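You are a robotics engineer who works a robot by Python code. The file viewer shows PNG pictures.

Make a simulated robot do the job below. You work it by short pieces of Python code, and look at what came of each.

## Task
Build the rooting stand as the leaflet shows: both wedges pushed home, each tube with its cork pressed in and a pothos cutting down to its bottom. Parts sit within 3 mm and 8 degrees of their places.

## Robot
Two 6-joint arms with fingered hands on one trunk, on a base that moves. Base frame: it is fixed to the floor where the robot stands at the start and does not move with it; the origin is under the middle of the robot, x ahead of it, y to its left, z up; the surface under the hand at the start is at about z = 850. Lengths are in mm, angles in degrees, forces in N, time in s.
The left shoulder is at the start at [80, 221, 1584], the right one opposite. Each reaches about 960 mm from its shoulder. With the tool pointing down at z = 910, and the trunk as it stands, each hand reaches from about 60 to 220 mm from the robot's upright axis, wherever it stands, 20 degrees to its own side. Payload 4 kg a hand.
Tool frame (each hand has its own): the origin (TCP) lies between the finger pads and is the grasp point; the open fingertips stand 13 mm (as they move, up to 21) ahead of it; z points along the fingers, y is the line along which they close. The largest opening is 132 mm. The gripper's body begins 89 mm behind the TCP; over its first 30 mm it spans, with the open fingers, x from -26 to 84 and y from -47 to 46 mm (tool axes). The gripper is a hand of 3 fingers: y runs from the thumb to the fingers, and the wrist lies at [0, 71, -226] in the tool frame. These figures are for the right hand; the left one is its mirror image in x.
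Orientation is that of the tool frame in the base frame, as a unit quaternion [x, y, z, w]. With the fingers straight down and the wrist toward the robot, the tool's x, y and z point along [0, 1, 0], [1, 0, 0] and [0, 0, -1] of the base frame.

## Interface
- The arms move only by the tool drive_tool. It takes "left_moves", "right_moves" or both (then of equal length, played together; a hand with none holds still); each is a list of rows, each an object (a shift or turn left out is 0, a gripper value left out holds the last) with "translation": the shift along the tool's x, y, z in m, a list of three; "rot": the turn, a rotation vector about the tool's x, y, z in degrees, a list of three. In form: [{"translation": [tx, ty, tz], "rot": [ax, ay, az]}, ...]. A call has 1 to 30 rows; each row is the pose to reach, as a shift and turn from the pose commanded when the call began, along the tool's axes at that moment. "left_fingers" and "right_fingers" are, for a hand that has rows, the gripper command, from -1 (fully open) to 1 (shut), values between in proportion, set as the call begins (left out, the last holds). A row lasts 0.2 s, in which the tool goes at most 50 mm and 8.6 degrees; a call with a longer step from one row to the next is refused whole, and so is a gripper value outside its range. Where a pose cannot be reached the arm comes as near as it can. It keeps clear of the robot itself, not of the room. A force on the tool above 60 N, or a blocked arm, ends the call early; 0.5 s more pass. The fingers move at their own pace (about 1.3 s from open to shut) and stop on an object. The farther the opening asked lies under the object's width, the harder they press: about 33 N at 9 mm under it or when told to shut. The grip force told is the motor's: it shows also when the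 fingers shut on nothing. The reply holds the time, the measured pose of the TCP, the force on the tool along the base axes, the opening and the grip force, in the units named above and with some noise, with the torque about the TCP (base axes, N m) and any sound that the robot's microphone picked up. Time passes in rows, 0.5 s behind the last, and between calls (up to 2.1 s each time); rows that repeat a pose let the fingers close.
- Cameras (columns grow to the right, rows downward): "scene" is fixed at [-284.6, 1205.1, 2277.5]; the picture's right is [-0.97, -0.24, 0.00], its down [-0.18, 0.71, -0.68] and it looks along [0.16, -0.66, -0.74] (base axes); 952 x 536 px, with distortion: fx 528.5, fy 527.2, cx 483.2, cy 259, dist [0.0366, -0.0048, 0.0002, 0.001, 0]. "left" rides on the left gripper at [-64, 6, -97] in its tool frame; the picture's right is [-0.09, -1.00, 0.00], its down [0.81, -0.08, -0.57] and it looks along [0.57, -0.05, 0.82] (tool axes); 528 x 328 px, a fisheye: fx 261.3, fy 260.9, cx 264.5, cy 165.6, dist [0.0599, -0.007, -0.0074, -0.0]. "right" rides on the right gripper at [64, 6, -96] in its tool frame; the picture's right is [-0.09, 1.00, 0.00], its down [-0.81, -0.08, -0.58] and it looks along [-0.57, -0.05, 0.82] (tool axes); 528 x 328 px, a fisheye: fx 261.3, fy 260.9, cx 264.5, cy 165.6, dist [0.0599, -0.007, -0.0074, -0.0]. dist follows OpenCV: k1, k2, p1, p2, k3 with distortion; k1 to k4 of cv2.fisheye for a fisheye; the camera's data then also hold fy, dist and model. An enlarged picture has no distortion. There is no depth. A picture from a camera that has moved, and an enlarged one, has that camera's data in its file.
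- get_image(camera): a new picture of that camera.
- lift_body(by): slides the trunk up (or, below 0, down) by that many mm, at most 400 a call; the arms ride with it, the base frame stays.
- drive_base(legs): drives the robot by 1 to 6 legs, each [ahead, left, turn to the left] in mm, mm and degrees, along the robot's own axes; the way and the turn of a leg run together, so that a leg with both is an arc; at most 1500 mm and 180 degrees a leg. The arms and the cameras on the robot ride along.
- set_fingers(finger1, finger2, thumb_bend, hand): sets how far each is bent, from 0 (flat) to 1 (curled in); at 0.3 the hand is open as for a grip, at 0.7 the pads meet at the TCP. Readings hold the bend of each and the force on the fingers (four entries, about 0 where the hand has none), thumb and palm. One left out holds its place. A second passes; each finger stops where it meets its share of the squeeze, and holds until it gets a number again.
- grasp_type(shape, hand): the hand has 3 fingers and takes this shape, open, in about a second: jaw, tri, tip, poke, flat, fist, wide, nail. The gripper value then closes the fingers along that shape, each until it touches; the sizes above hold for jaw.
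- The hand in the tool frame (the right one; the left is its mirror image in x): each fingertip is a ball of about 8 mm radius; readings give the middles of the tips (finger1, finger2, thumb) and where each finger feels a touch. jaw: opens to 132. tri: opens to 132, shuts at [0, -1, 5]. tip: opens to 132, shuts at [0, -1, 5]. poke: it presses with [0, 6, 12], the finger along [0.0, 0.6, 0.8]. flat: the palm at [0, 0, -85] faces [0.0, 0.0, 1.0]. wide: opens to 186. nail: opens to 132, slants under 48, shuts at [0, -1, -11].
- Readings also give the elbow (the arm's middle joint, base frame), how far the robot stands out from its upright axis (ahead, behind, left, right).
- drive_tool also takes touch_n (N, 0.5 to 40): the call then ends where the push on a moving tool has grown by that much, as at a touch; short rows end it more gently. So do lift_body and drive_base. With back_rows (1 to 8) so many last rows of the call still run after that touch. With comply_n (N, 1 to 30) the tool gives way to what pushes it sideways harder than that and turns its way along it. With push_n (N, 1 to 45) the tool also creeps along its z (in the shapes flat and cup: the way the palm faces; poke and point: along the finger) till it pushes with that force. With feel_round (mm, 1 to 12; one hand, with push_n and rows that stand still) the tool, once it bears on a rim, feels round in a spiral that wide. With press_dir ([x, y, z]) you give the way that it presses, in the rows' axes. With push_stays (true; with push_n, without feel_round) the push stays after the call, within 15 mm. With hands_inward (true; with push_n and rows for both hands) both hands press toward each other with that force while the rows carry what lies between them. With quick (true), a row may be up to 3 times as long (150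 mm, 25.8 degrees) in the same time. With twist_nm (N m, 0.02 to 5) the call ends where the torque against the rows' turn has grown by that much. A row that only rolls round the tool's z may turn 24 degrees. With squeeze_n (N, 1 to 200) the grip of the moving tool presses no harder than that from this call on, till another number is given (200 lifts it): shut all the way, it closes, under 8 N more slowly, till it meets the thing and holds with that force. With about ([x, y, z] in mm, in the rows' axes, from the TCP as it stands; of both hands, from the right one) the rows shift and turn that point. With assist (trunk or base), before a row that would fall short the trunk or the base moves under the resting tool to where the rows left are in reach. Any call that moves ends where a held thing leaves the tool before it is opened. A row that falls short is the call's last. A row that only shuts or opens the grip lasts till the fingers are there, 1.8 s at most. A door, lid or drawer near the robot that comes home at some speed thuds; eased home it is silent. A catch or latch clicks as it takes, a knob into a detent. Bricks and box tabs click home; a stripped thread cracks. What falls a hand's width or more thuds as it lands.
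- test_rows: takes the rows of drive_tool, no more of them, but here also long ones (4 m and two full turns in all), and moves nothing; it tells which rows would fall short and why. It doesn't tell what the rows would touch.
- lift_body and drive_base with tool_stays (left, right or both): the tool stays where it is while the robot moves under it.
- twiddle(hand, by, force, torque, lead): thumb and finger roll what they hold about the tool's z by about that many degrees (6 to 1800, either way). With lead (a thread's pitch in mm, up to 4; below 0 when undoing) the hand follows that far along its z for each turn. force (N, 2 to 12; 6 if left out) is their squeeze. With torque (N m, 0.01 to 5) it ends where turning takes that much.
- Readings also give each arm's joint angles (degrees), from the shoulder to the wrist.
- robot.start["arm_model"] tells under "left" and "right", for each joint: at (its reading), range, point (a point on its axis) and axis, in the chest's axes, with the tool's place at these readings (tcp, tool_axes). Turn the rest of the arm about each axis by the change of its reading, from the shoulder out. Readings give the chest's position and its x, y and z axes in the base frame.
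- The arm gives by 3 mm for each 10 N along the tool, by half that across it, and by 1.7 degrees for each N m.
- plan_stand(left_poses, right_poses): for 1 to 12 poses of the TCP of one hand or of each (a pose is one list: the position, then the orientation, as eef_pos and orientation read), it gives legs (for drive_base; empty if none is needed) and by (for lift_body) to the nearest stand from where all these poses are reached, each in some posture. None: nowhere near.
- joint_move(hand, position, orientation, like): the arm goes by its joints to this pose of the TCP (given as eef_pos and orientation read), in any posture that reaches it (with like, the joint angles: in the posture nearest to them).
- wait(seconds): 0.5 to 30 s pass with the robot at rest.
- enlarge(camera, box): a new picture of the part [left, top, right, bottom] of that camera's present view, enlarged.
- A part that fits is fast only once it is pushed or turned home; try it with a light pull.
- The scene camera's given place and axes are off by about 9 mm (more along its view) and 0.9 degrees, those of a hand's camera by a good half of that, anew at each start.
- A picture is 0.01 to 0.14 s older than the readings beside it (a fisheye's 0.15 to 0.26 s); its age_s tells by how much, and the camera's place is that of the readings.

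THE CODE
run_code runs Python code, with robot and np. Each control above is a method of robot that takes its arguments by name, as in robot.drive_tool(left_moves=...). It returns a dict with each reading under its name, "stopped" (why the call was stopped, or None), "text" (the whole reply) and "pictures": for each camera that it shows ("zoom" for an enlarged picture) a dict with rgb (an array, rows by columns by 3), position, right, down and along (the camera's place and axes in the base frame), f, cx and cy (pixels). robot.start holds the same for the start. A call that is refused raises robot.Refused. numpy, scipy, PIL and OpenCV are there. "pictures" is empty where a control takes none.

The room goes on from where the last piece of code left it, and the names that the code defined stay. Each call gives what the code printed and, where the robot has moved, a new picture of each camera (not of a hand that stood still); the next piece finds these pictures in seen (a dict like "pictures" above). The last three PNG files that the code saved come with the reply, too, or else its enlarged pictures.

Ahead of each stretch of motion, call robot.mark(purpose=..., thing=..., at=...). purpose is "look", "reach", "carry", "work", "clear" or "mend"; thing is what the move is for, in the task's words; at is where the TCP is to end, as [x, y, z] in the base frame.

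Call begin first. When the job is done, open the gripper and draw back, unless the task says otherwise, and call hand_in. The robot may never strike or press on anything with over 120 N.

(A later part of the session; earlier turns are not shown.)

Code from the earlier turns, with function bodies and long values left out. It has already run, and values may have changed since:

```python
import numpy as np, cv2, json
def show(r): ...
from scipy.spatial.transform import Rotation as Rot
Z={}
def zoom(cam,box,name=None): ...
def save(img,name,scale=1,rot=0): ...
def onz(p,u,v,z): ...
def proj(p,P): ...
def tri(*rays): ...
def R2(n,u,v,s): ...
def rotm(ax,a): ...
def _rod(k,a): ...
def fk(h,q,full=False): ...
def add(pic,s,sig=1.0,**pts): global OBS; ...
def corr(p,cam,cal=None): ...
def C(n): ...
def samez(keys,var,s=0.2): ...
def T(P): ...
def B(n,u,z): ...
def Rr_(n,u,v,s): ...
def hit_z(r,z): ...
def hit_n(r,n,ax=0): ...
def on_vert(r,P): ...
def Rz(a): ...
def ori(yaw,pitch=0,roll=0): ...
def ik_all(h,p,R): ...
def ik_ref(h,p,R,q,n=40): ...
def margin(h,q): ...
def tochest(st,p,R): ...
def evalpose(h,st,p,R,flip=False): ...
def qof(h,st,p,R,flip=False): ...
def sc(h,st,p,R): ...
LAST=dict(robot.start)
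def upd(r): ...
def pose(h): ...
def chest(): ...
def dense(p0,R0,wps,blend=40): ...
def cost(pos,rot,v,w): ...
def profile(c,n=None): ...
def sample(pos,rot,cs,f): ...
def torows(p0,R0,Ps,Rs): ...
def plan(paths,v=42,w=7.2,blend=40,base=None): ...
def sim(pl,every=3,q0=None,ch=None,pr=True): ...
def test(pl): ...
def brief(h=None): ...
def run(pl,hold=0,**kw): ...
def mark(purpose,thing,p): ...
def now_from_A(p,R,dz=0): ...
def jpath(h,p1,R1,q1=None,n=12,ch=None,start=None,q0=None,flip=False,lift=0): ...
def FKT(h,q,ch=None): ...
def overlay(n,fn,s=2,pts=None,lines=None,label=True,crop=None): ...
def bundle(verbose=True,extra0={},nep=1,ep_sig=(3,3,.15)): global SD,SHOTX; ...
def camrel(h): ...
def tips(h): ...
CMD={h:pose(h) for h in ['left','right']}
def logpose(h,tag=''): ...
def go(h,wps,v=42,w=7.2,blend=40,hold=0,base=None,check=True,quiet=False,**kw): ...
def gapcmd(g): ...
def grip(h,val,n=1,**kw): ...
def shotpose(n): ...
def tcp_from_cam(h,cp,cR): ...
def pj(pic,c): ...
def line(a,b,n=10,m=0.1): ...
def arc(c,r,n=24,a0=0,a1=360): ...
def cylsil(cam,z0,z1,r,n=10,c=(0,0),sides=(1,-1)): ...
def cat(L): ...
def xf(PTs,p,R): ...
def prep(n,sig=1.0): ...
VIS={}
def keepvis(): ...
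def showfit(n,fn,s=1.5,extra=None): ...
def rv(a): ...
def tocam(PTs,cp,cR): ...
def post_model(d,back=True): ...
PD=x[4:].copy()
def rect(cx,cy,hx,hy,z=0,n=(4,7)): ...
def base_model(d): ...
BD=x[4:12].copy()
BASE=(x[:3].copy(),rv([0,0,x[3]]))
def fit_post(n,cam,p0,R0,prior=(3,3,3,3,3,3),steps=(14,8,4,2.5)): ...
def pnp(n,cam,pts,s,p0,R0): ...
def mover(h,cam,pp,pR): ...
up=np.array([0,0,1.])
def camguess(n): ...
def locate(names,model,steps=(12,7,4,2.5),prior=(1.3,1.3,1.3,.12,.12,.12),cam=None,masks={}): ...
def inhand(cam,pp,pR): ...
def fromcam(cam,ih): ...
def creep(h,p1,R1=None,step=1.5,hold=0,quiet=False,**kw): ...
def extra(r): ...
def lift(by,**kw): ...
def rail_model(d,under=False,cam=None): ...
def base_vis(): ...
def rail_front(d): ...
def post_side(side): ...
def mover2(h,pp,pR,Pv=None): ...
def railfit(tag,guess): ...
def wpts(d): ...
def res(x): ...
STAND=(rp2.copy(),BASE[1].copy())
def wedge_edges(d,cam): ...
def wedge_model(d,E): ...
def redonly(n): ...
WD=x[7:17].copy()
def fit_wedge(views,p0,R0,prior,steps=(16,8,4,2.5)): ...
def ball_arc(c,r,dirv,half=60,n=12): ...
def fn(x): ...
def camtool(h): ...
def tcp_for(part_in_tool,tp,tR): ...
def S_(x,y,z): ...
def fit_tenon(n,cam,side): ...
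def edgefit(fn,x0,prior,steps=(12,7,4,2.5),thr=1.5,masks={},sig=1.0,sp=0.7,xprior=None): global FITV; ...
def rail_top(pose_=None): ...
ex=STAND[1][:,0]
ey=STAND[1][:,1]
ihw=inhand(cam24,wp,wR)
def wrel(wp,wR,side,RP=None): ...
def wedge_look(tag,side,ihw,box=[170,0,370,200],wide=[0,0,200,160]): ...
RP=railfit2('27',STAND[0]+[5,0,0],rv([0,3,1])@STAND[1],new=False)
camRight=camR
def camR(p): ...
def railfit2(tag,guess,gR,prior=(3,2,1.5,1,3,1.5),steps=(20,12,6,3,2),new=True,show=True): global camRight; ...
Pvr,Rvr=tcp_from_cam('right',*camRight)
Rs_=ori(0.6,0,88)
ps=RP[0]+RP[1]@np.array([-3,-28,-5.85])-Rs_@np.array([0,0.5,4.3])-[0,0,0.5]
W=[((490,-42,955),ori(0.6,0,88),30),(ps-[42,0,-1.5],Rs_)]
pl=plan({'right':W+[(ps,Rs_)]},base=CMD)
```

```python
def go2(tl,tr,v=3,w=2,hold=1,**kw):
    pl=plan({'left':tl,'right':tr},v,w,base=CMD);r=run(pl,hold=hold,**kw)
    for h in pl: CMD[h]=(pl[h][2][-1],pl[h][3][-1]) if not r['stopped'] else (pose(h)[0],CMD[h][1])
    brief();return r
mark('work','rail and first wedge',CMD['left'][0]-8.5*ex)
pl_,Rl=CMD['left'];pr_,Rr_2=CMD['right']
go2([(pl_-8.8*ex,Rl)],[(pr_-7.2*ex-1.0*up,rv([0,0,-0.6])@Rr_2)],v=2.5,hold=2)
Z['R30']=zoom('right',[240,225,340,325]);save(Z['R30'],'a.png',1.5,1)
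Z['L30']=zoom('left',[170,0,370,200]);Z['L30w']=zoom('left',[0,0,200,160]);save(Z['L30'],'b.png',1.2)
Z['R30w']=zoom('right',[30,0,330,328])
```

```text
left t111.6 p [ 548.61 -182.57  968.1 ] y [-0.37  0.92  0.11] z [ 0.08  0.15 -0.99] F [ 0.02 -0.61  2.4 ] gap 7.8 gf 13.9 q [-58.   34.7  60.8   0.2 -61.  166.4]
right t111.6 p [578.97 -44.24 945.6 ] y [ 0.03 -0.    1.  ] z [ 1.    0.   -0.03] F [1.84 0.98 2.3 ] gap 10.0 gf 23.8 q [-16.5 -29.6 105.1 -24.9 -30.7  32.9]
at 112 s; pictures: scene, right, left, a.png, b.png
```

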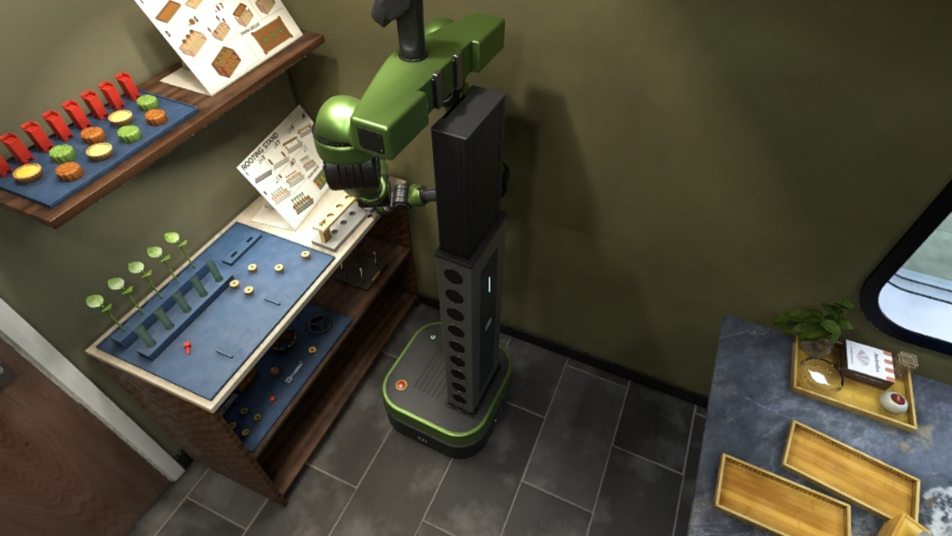

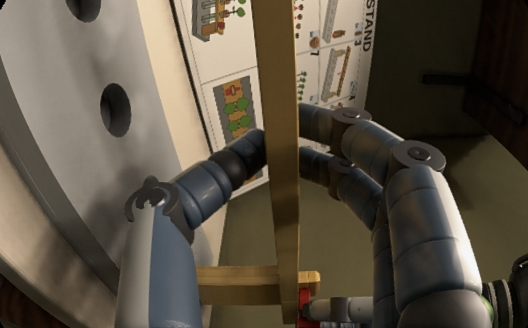

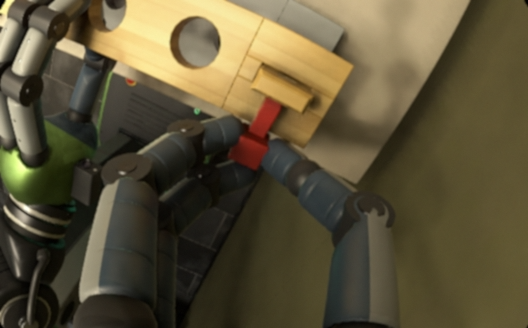

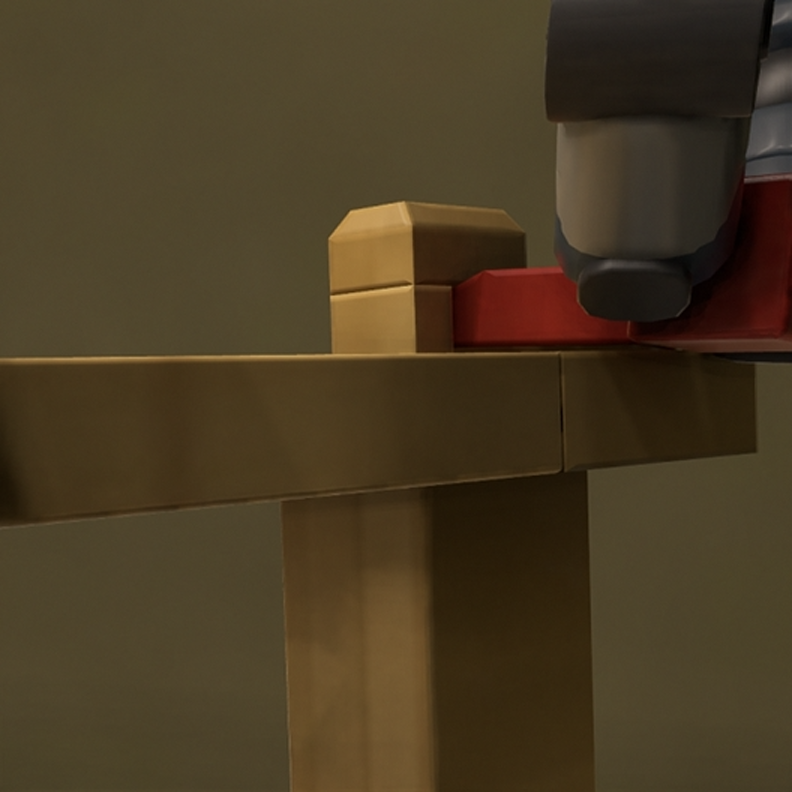

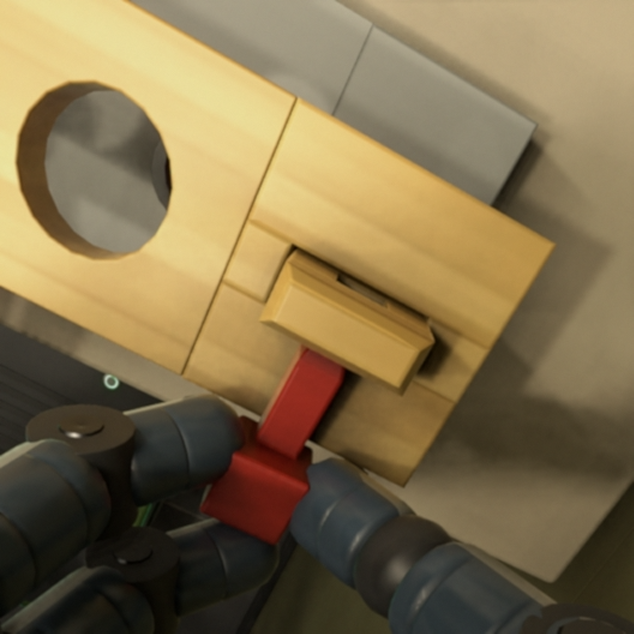

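```python
def post_sideview(s):
    hw,ht,tw,ew,e0,e1,zt,tt,hb=PD
    L=[line((-ht,-s*hw,15),(-ht,-s*hw,hb-3),12),line((ht,s*hw,5),(ht,s*hw,hb-3),12),line((-ht+.3,s*(hw-.3),5),(-ht+.3,s*(hw-.3),hb-3),8),line((-5,-s*tw,e1+1),(-5,-s*tw,e1+4.5),3),line((5,s*tw,e0+4),(5,s*tw,e1+4.5),7),line((-5,s*tw,e0+4),(-5,s*tw,e1+4.5),7),line((-5,s*tw,E1),(5,s*tw,E1),6),line((-5,s*tw,E1),(-5,s*5,E1),4),line((-ht,s*hw,0),(ht,s*hw,0),4),line((-ht,-hw,0),(-ht,hw,0),6)]
    return cat(L)
E1=91.3
def tenon_top(): return cat([line((-5,-13,97),(-5,13,97),10),line((5,13.1,97),(-5,13.1,97),5,.2),line((-5,-13.1,97),(5,-13.1,97),5,.2),line((5,-13,97),(5,13,97),10)])
def joint(tag,side,rp0,wp0,wR0):
    nL=['L%s'%tag,'L%sw'%tag];nR=['R%s'%tag,'R%sw'%tag];cL=camguess(nL[0]);cR=camguess(nR[0]);m=BASE[0]+BASE[1]@[0,side*160.4,0]
    cL=(cL[0]+OFFL,cL[1])
    bm=xf(base_model(BD),*BASE);EL=wedge_edges(WD,wR0.T@(cL[0]-wp0));ER=wedge_edges(WD,wR0.T@(cR[0]-wp0))
    rs=cat([line((-25.05,-186,0),(-25.05,186,0),150,.01),line((-25.05,-186,-11.8),(-25.05,186,-11.8),150,.01),line((-25.05,side*186.6,0),(-25.05,side*186.6,-11.8),5)])
    def parts(x):
        return (cL[0]+x[0:3],rv(x[3:6])@cL[1]),(cR[0]+x[6:9],rv(x[9:12])@cR[1]),(rp0[0]+x[12:15],rv(x[15:18])@rp0[1]),(m+[x[18],x[19],x[20]],rv([x[21],x[22],0])@BASE[1]),(wp0+x[23:26],rv(x[26:29])@wR0)
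    def fn(x):
        a,b,ra,po,we=parts(x);out={}
        mL=cat([bm,rail_top(ra),xf(tenon_top(),*po),xf(wedge_model(WD,EL),*we)]);mR=cat([bm,xf(rs,*ra),xf(post_sideview(-side),*po),xf(wedge_model(WD,ER),*we)])
        for n in nL: out[n]=tocam(mL,*a)
        for n in nR: out[n]=tocam(mR,*b)
        return out
    x,sd,info=edgefit(fn,np.zeros(29),[1.5,1.5,1.5,.12,.12,.12]*2+[2,.7,1,.3,2,.5]+[.4,.4,.4,.7,2]+[2,1.5,1.5,2,2,2],steps=(16,12,8,5,3,2));keepvis()
    a,b,ra,po,we=parts(x);print(info,'camL',x[:6],'camR',x[6:12]);print('rail',ra[0],np.degrees(Rot.from_matrix(ra[1]@BASE[1].T).as_rotvec()),'post',x[18:23])
    wrel(*we,side,ra);t=po[1].T@(we[0]+we[1]@[31.6,0,0]-po[0]);print('tip in post',t,'wedge euler',Rot.from_matrix(po[1].T@we[1]).as_euler('ZYX',degrees=True))
    showfit(nL[0],'a.png',1.3);showfit(nR[0],'b.png',1.5);VIS.clear();return a,b,ra,po,we
OFFL=np.array([3.5,-1.3,0.3])
cg=camguess('L30');a,b,RP,po,(wp,wR)=joint('30',-1,(STAND[0]+[0.5,0,0.3],rv([0,1.5,0])@STAND[1]),*fromcam((cg[0]+OFFL,cg[1]),ihw))
```

```text
n=1075/2724 in=879 med=0.39 camL [-0.86  0.05 -0.43 -0.12 -0.23 -0.15] camR [-0.79  0.22 -1.8   0.   -0.06  0.02]
rail [582.75 -16.91 950.99] [-0.01 -0.41  0.35] post [ 0.15 -0.56  0.56  0.34  0.07]
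head [-33.25  -0.13  -0.34] tip [-1.74 -0.51  1.99] gap head-tenon 21.2 [-0.69 -4.23 -0.78]
tip in post [-2.13  0.29 84.02] wedge euler [-0.31 -4.71 -1.13]
at 112 s; pictures: a.png, b.png
```

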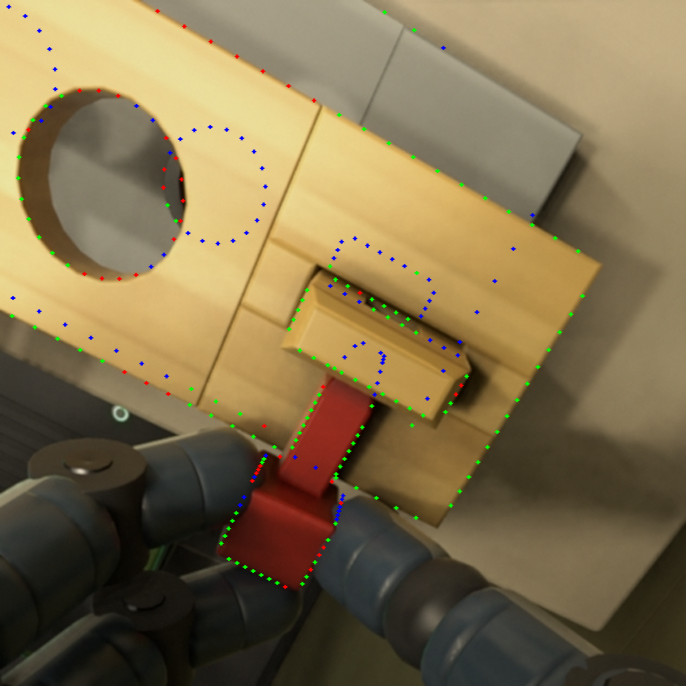

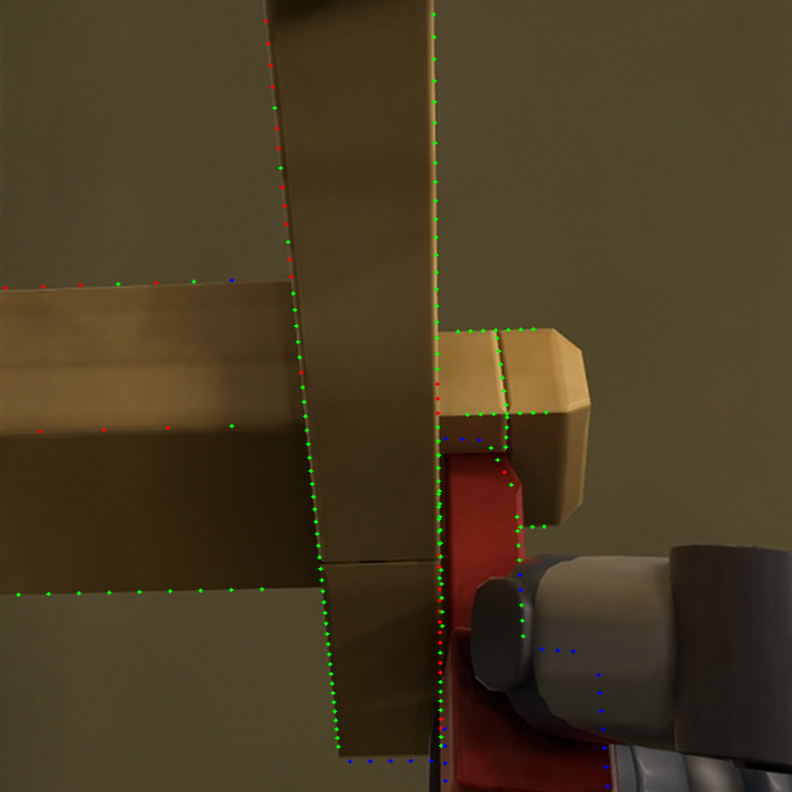

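```python
f=mover('left',a,wp,wR)
Rt=RP[1]@rv([-2.5,0,0])@rv([0,0.7,0])
def wt_(x,z=0.7): return RP[0]+RP[1]@np.array([x,-160.6,z])
go('left',[f(wt_(-33.6,1.0),Rt)],v=2,w=2.5,quiet=True,hold=1);brief()
r=creep('left',*f(wt_(-25.5,0.9),Rt),step=0.9,touch_n=4,hold=1);brief('right')
ihw=inhand(a,wp,wR)
def look2(tag):
    Z['R'+tag]=zoom('right',[240,225,340,325]);Z['R%sw'%tag]=zoom('right',[30,0,330,328]);Z['L'+tag]=zoom('left',[170,0,370,200]);Z['L%sw'%tag]=zoom('left',[0,0,200,160])
look2('31');cg=camguess('L31');a,b,RP,po,(wp,wR)=joint('31',-1,RP,*fromcam((cg[0]+OFFL,cg[1]),ihw))
```

```text
left t112.8 p [ 549.61 -180.43  969.1 ] y [-0.37  0.92  0.12] z [-0.01  0.12 -0.99] F [-0.47 -0.2   0.2 ] gap 7.9 gf 13.9 q [-56.   35.8  59.5   5.7 -62.2 165.4]
right t112.8 p [578.95 -44.14 945.7 ] y [ 0.03 -0.    1.  ] z [ 1.    0.   -0.03] F [ 1.94 -0.02  3.3 ] gap 10.1 gf 24.0 q [-16.5 -29.6 105.1 -24.9 -30.7  32.9]
  >> ["stopped in row 9 (left hand): the force on the tool changed by as much as was asked; the commanded pose now lies on the row's line, as far along as the tool got"]
left t115.1 p [ 555.08 -180.24  970.4 ] y [-0.37  0.92  0.12] z [-0.01  0.12 -0.99] F [-1.61 -1.65  1.5 ] gap 7.8 gf 13.7 q [-55.6  36.4  58.7   6.1 -62.  164.9]
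   moved [5.47 0.19 1.3 ] asked [ 8.1   0.13 -0.04] M [-0.01 -0.01 -0.02]
right t115.1 p [580.22 -43.88 945.  ] y [0.03 0.   1.  ] z [ 1.    0.   -0.03] F [ 0.79 -0.35  0.6 ] gap 10.1 gf 23.9 q [-16.4 -29.5 105.2 -24.3 -31.   32.2]
n=1003/2732 in=751 med=0.45 camL [-0.18  1.06  0.79  0.1  -0.12 -0.13] camR [-1.82 -0.45 -2.13  0.14 -0.09  0.13]
rail [583.92 -14.36 951.16] [0.07 2.28 1.39] post [ 0.64  0.54  0.63 -0.65  0.97]
head [-33.03   0.44  -0.18] tip [-1.44 -0.09  0.53] gap head-tenon 21.0 [-0.96 -1.29 -3.09]
tip in post [ 0.5   0.74 82.4 ] wedge euler [ 0.44  0.01 -2.38]
at 115 s; pictures: scene, left, a.png, b.png
```

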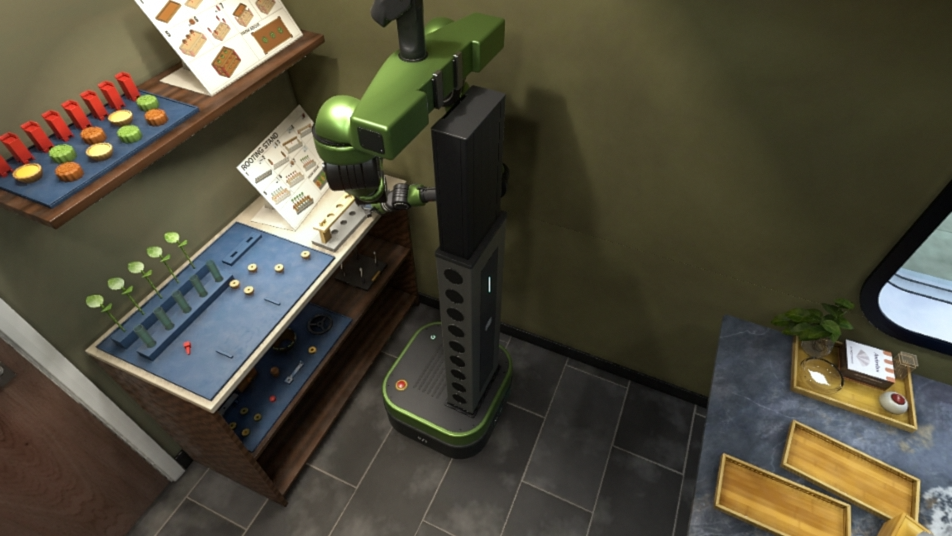

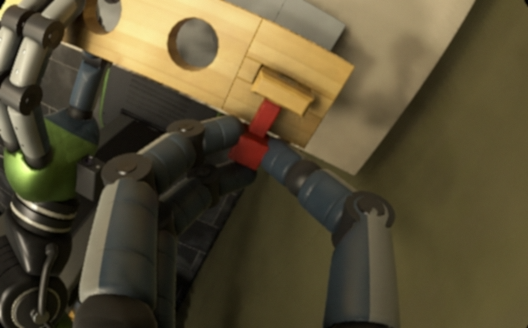

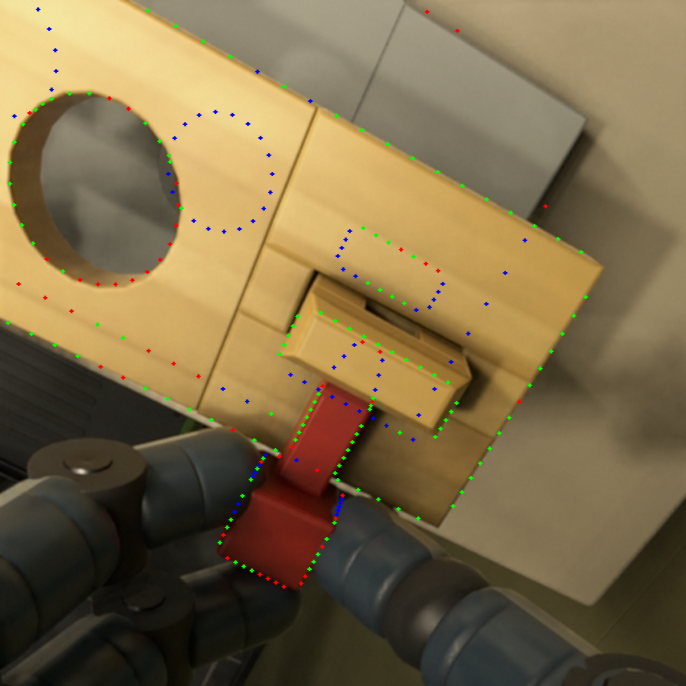

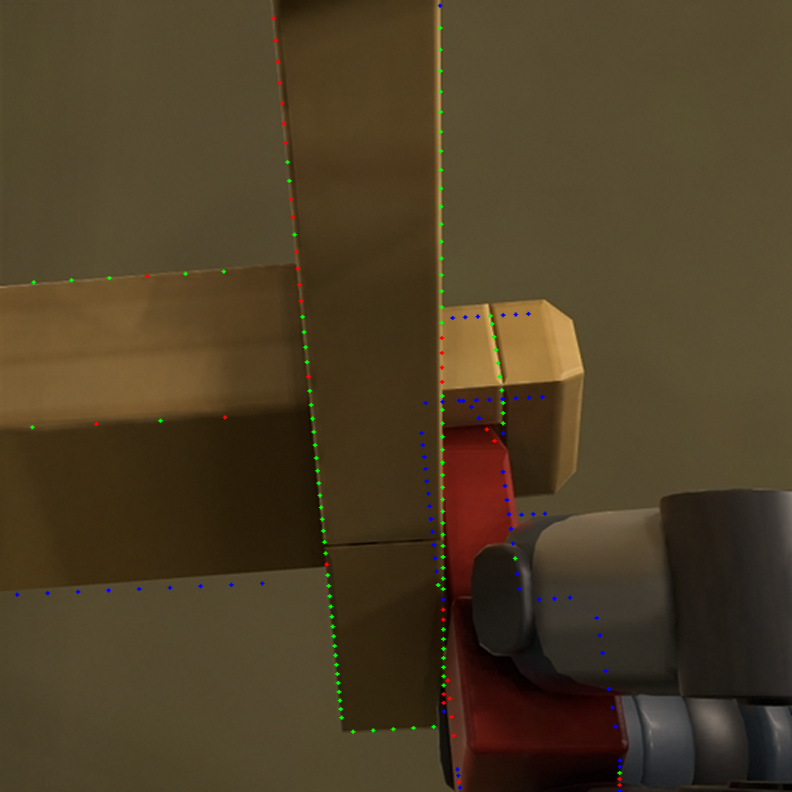

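```python
Z['R31z']=zoom('right',[275,280,325,328]);save(Z['R31z'],'a.png',1.8,1)
Z['L31z']=zoom('left',[225,100,315,190]);save(np.clip((Z['L31z']['rgb']/255.)**0.6*255,0,255).astype(np.uint8),'b.png',1.6)
```

```text
at 115 s; pictures: a.png, b.png
```

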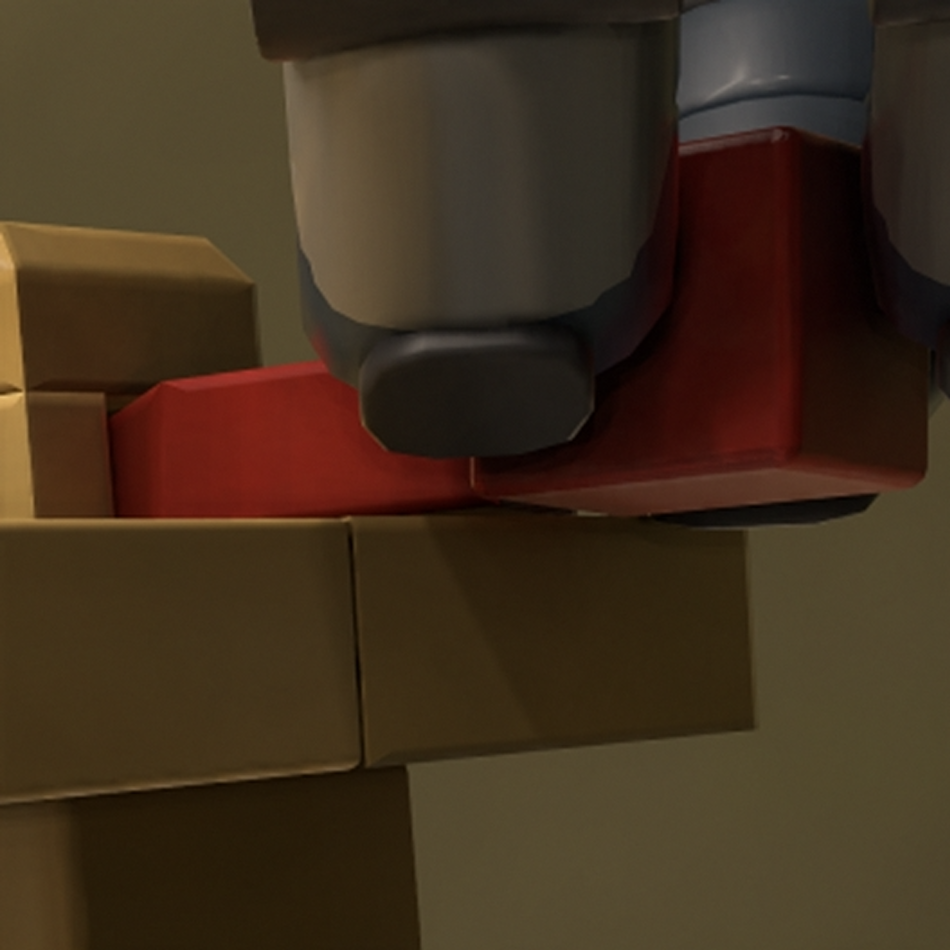

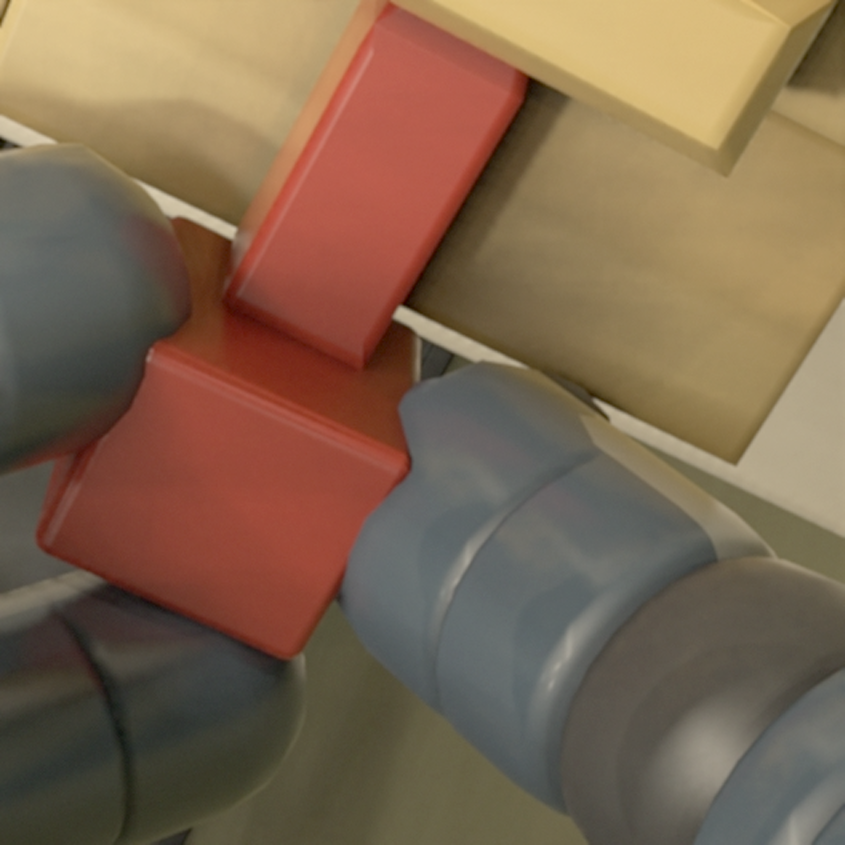

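```python
def rot_about(h,c,Rd,shift=0):
    p,R=CMD[h];return c+Rd@(p-c)+shift,Rd@R
Pv,Rv=tcp_from_cam('left',*a);c=CMD['left'][0]+(wp+wR@[20,0,2]-Pv)
p1,R1=rot_about('left',c,rv(-5.5*ex),-3.2*ex+0.4*up)
go('left',[(p1,R1)],v=2,w=2.5,quiet=True,hold=1);brief()
r=creep('left',p1+12*ex,step=1.0,touch_n=3.5,hold=1);brief('right')
look2('32');save(Z['L32'],'b.png',1.3)
Z['R32z']=zoom('right',[270,265,330,328]);save(Z['R32z'],'a.png',1.6,1)
```

```text
left t116.3 p [ 552.33 -178.75  969.9 ] y [-0.36  0.93  0.03] z [-0.01  0.03 -1.  ] F [-1.2  -0.65  0.6 ] gap 7.5 gf 14.6 q [-54.5  32.3  64.9  10.2 -60.1 163.6]
right t116.3 p [580.04 -44.02 944.9 ] y [0.03 0.   1.  ] z [ 1.   -0.   -0.03] F [0.31 0.98 0.3 ] gap 10.1 gf 23.7 q [-16.5 -29.5 105.3 -24.5 -31.1  32.5]
  >> ["stopped in row 8 (left hand): the force on the tool changed by as much as was asked; the commanded pose now lies on the row's line, as far along as the tool got"]
left t118.5 p [ 556.8  -179.18  970.7 ] y [-0.36  0.93  0.03] z [-0.01  0.03 -1.  ] F [-1.23 -0.96  2.  ] gap 8.1 gf 13.9 q [-54.1  32.8  64.   10.5 -59.8 163.2]
   moved [ 4.47 -0.42  0.8 ] asked [12.    0.12  0.  ] M [ 0.   -0.01 -0.01]
right t118.5 p [580.59 -43.7  945.4 ] y [0.03 0.   1.  ] z [ 1.    0.   -0.03] F [ 0.31 -0.04  0.9 ] gap 9.6 gf 23.5 q [-16.4 -29.4 105.3 -24.3 -31.1  32.2]
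at 119 s; pictures: scene, left, b.png, a.png
```

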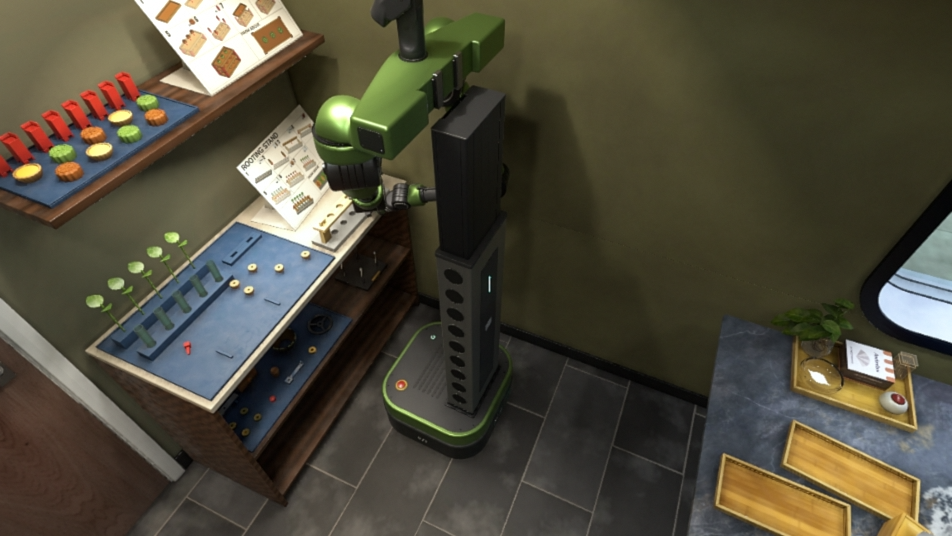

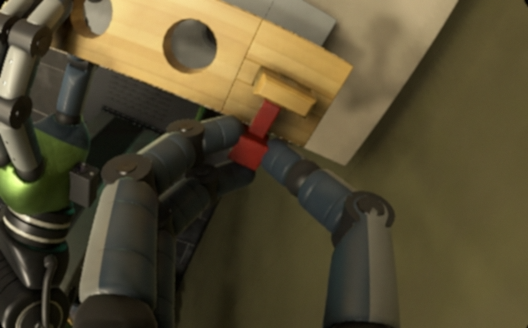

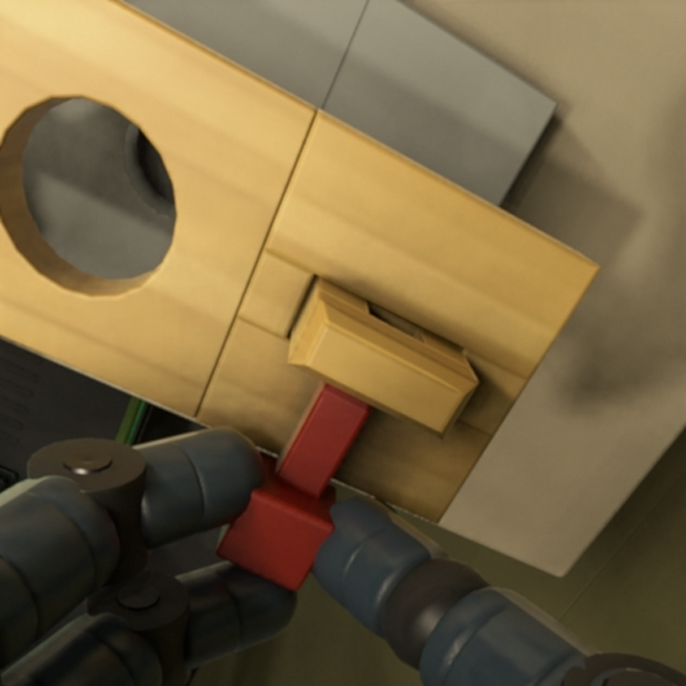

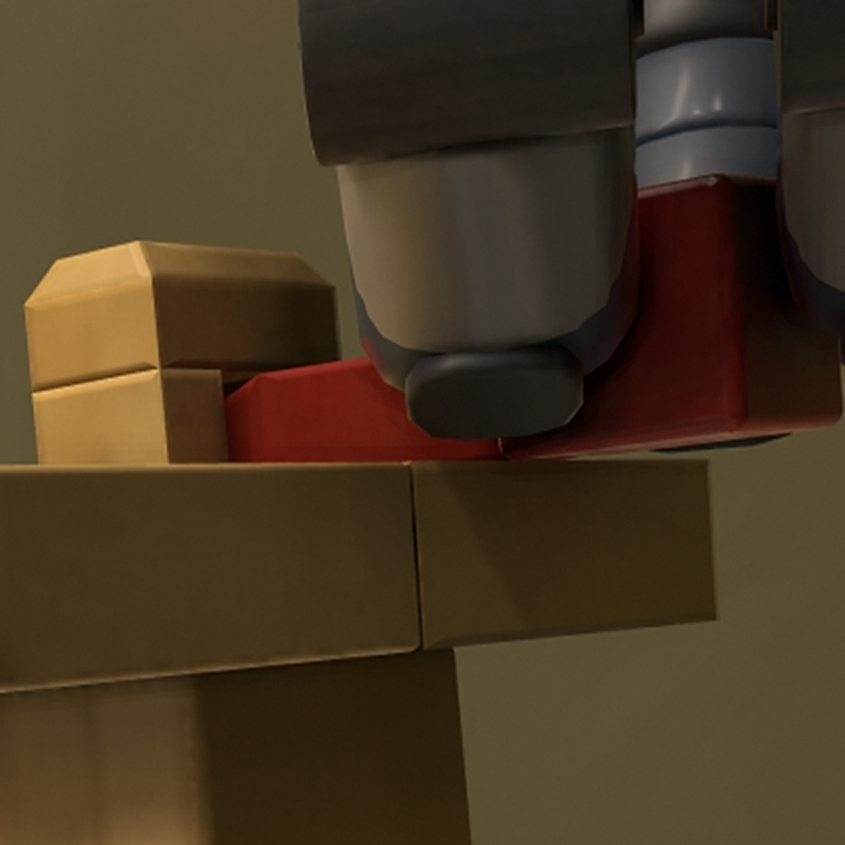

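```python
cg=camguess('L32');a,b,RP,po,(wp,wR)=joint('32',-1,(RP[0],rv([0,1,.5])@RP[1]),*fromcam((cg[0]+OFFL,cg[1]),ihw))
Z['L32z']=zoom('left',[225,85,315,175]);save(np.clip((Z['L32z']['rgb']/255.)**0.6*255,0,255).astype(np.uint8),'a.png',1.7)
save(np.clip((Z['R32z']['rgb'][:,150:400]/255.)**0.5*255,0,255).astype(np.uint8),'b.png',2.6,1)
```

```text
n=941/2736 in=740 med=0.41 camL [ 2.13  0.69 -1.02 -0.21  0.28  0.06] camR [-1.86  0.   -1.87  0.09 -0.08 -0.01]
rail [585.49 -16.13 950.81] [-0.05  3.42  1.21] post [ 0.84  0.62  1.18 -0.26 -0.35]
head [-31.94   0.7    0.44] tip [-0.34  1.08  0.96] gap head-tenon 19.9 [ 0.69 -0.94 -9.13]
tip in post [ 4.34  0.61 82.11] wedge euler [ 1.92  2.82 -8.79]
at 119 s; pictures: a.png, b.png
```

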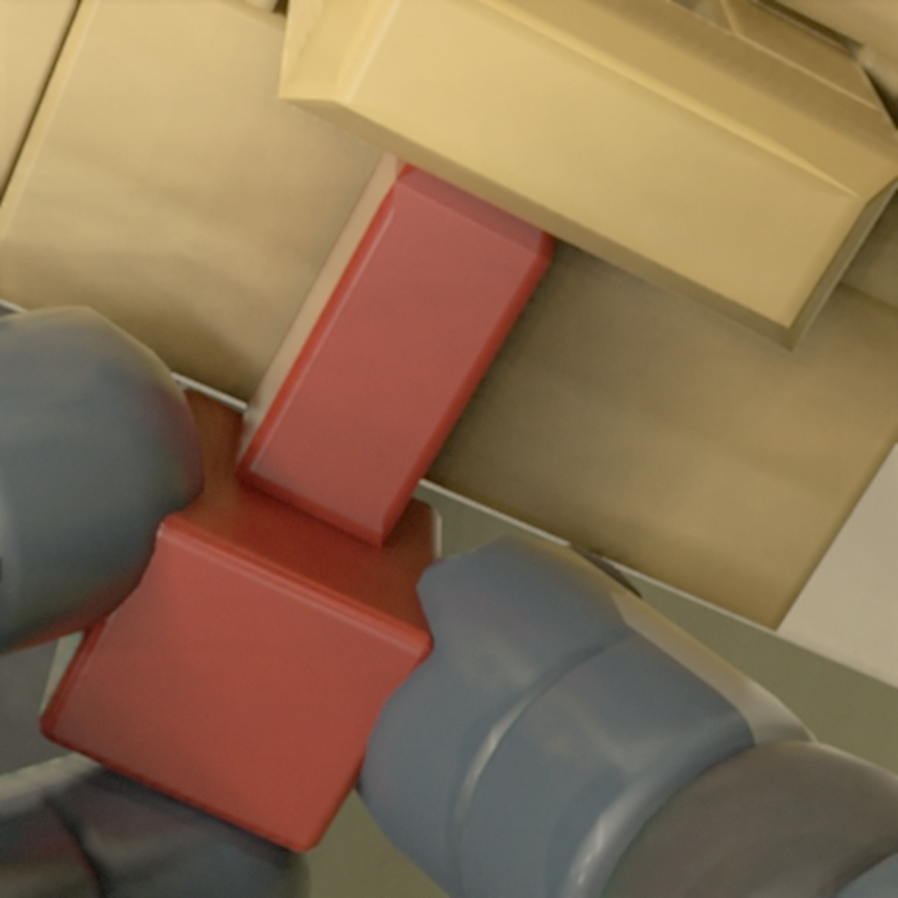

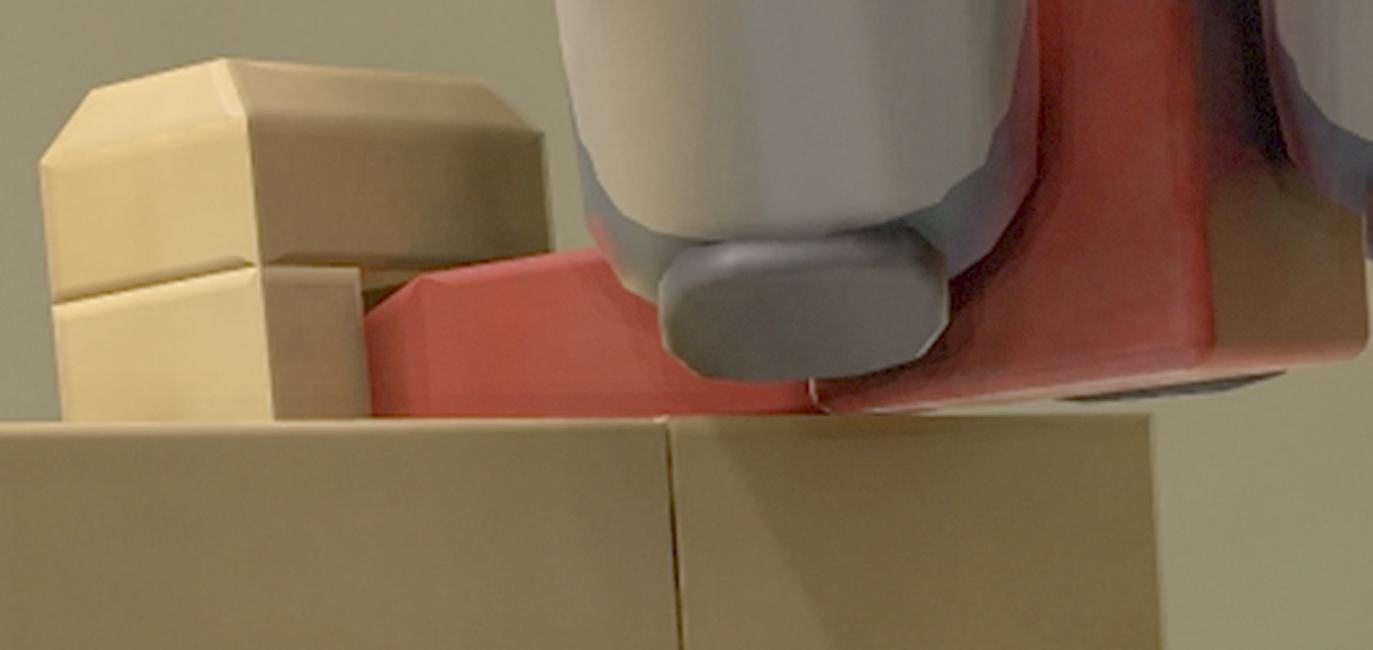

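```python
p,R=CMD['left']
go('left',[(p+1.1*up-0.3*ex,R)],v=2,quiet=True,hold=1);brief('left')
p,R=CMD['left']
r=creep('left',p+11*ex-0.5*up,step=1.0,touch_n=4.5,hold=1);brief('right')
look2('33');save(Z['L33'],'b.png',1.3)
Z['R33z']=zoom('right',[270,255,330,322]);save(Z['R33z'],'a.png',1.6,1)
```

```text
left t119.2 p [ 557.23 -179.3   970.9 ] y [-0.36  0.93  0.03] z [-0.01  0.03 -1.  ] F [-1.1  -0.63  0.5 ] gap 8.1 gf 13.8 q [-54.1  32.9  64.   10.4 -59.8 163.2]
left t122.1 p [ 567.49 -179.57  971.6 ] y [-0.36  0.93  0.03] z [-0.01  0.03 -1.  ] F [-1.08 -1.24  0.7 ] gap 8.2 gf 14.2 q [-53.3  34.1  62.   11.1 -59.2 162. ]
   moved [10.26 -0.28  0.7 ] asked [11.    0.11 -0.5 ] M [0.   0.03 0.03]
right t122.1 p [580.79 -44.17 947.3 ] y [ 0.03 -0.    1.  ] z [ 1.    0.   -0.03] F [0.53 0.92 1.  ] gap 9.5 gf 23.9 q [-16.4 -29.4 105.3 -24.3 -31.2  32.2]
at 122 s; pictures: scene, left, b.png, a.png
```

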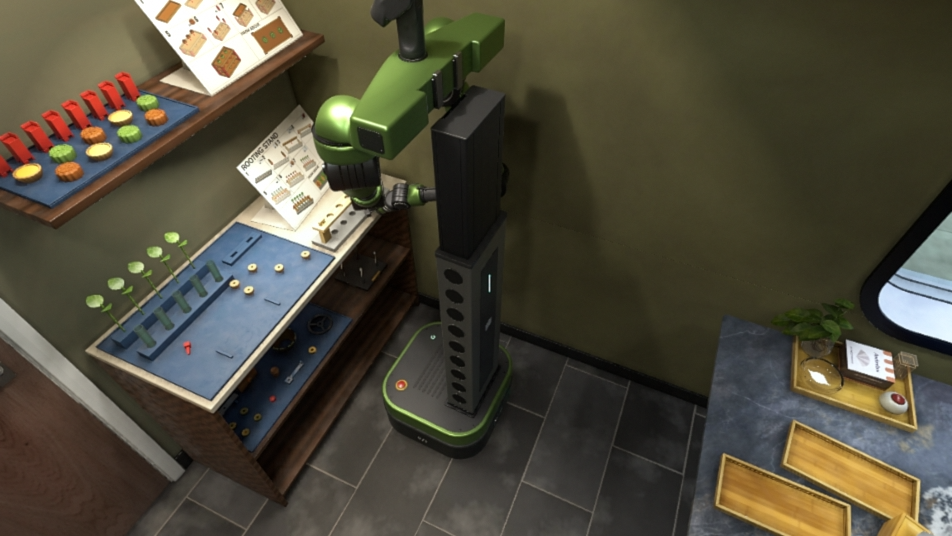

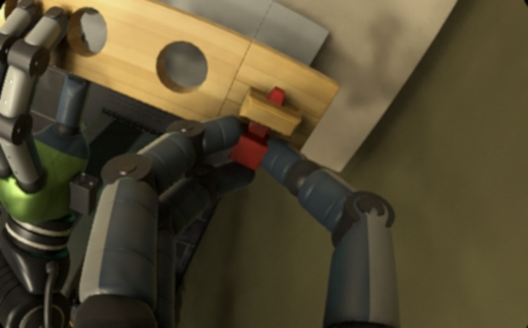

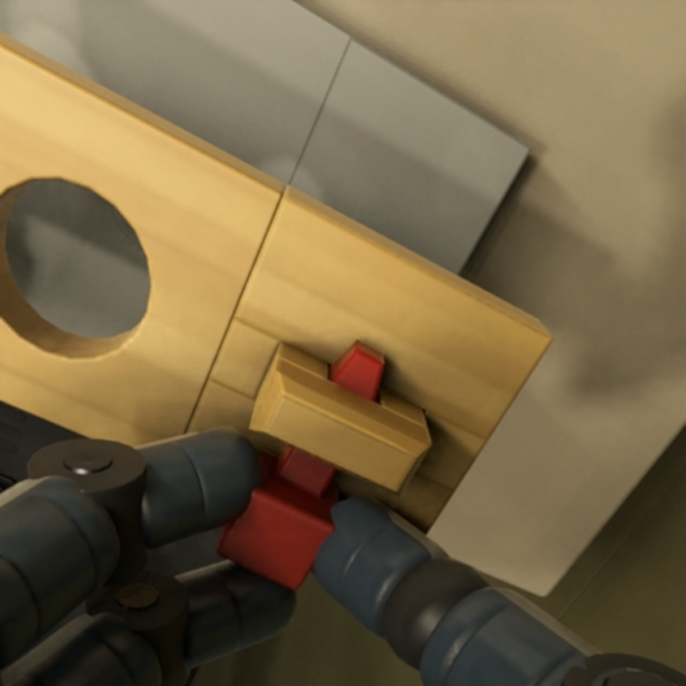

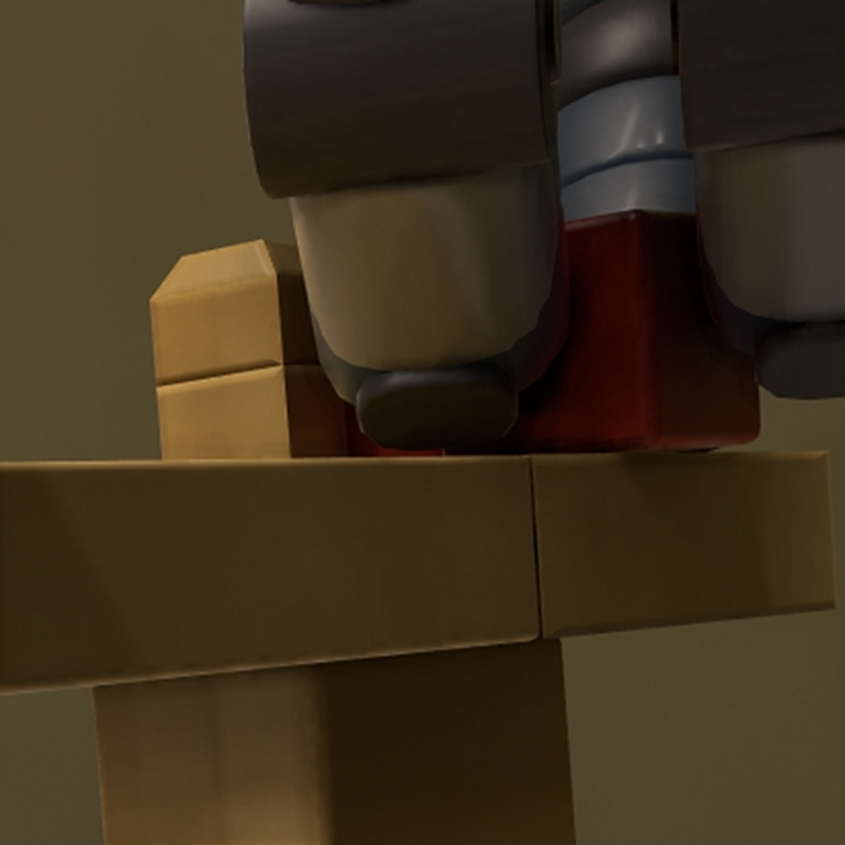

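```python
print(LAST['left_bend'])
b2=LAST['left_bend'][1]
r=upd(robot.set_fingers(finger1=0.55,finger2=float(b2),thumb_bend=0.55,hand='left'));extra(r);brief('left');print(LAST['left_fingertips'],LAST['left_bend'],LAST['left_finger forces'])
Z['L34']=zoom('left',[170,30,370,230]);save(Z['L34'],'b.png',1.3)
Z['R34z']=zoom('right',[270,255,330,322]);save(Z['R34z'],'a.png',1.3,1)
```

```text
[0.67, 0.71, 0.68]
left t123.3 p [ 567.8  -179.61  971.6 ] y [-0.36  0.93  0.03] z [-0.01  0.03 -1.  ] F [ 1.04 -0.61 -1.1 ] gap 51.5 gf 0.1 q [-53.3  34.1  61.9  11.1 -59.1 162. ]
[[-12.8, 32.1, 4.6], [12.0, 5.6, 3.6], [0.3, -33.0, 4.3]] [0.55, 0.71, 0.55] [0.0, 0.1, 0.1, 0.0, 0.1, 0.0]
at 123 s; pictures: scene, left, b.png, a.png
```

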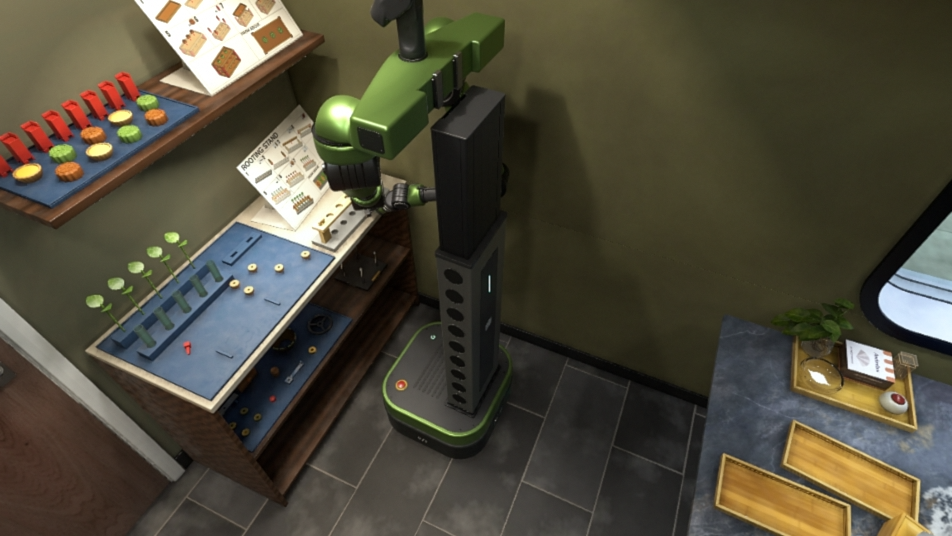

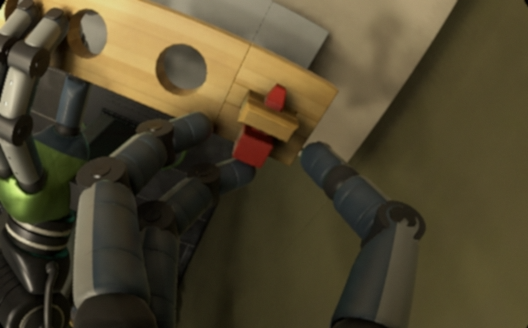

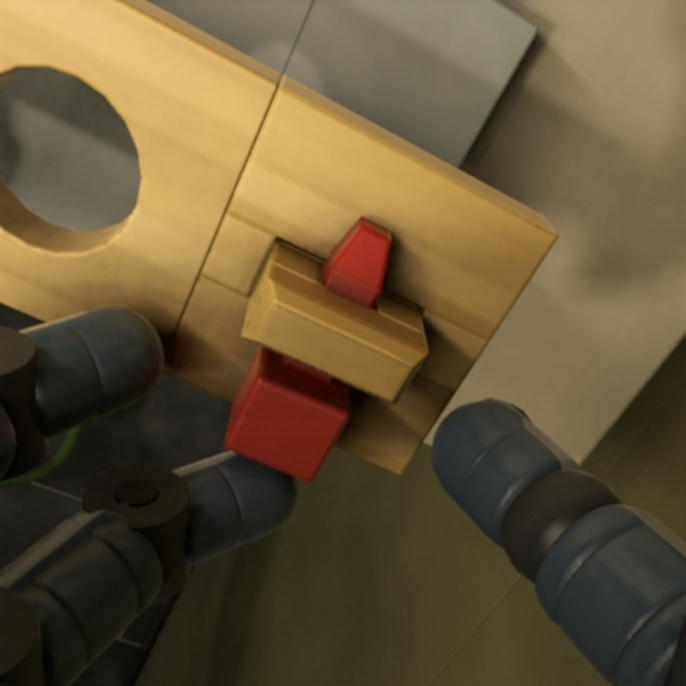

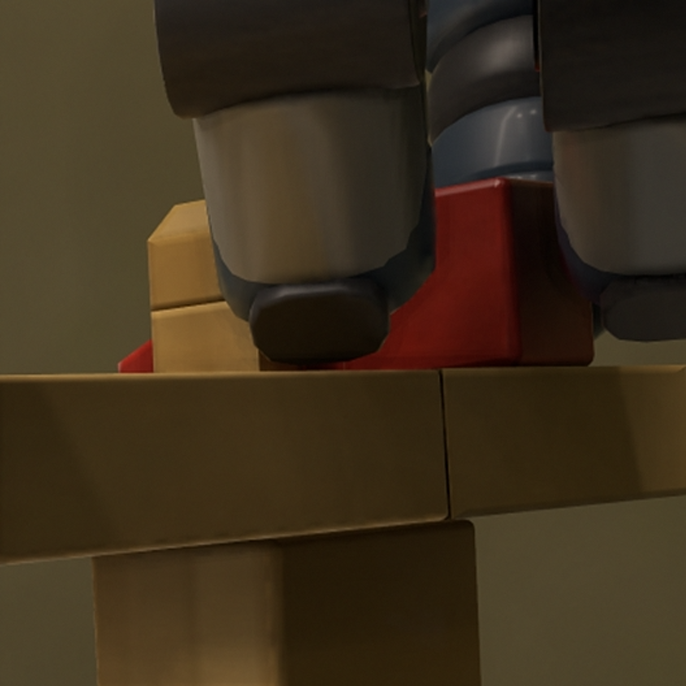

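```python
p,R=CMD['left']
r=creep('left',p+13*ex-0.6*ey,step=0.8,touch_n=5,hold=1);brief('right')
look2('35');Z['L35']=zoom('left',[170,30,370,230]);save(Z['L35'],'b.png',1.3)
Z['R35z']=zoom('right',[262,245,330,322]);save(Z['R35z'],'a.png',1.3,1)
```

```text
left t127.6 p [ 578.41 -180.13  971.2 ] y [-0.36  0.93  0.03] z [-0.01  0.03 -1.  ] F [-1.82 -0.57 -0.3 ] gap 51.9 gf 1.2 q [-52.3  35.7  59.1  11.9 -58.2 160.7]
   moved [10.61 -0.51 -0.4 ] asked [13.01 -0.47  0.  ] M [0.04 0.05 0.02]
right t127.6 p [581.4  -44.15 947.6 ] y [ 0.03 -0.    1.  ] z [ 1.    0.   -0.03] F [1.59 0.22 1.3 ] gap 9.6 gf 24.3 q [-16.3 -29.3 105.3 -24.  -31.2  31.9]
at 128 s; pictures: scene, left, b.png, a.png
```

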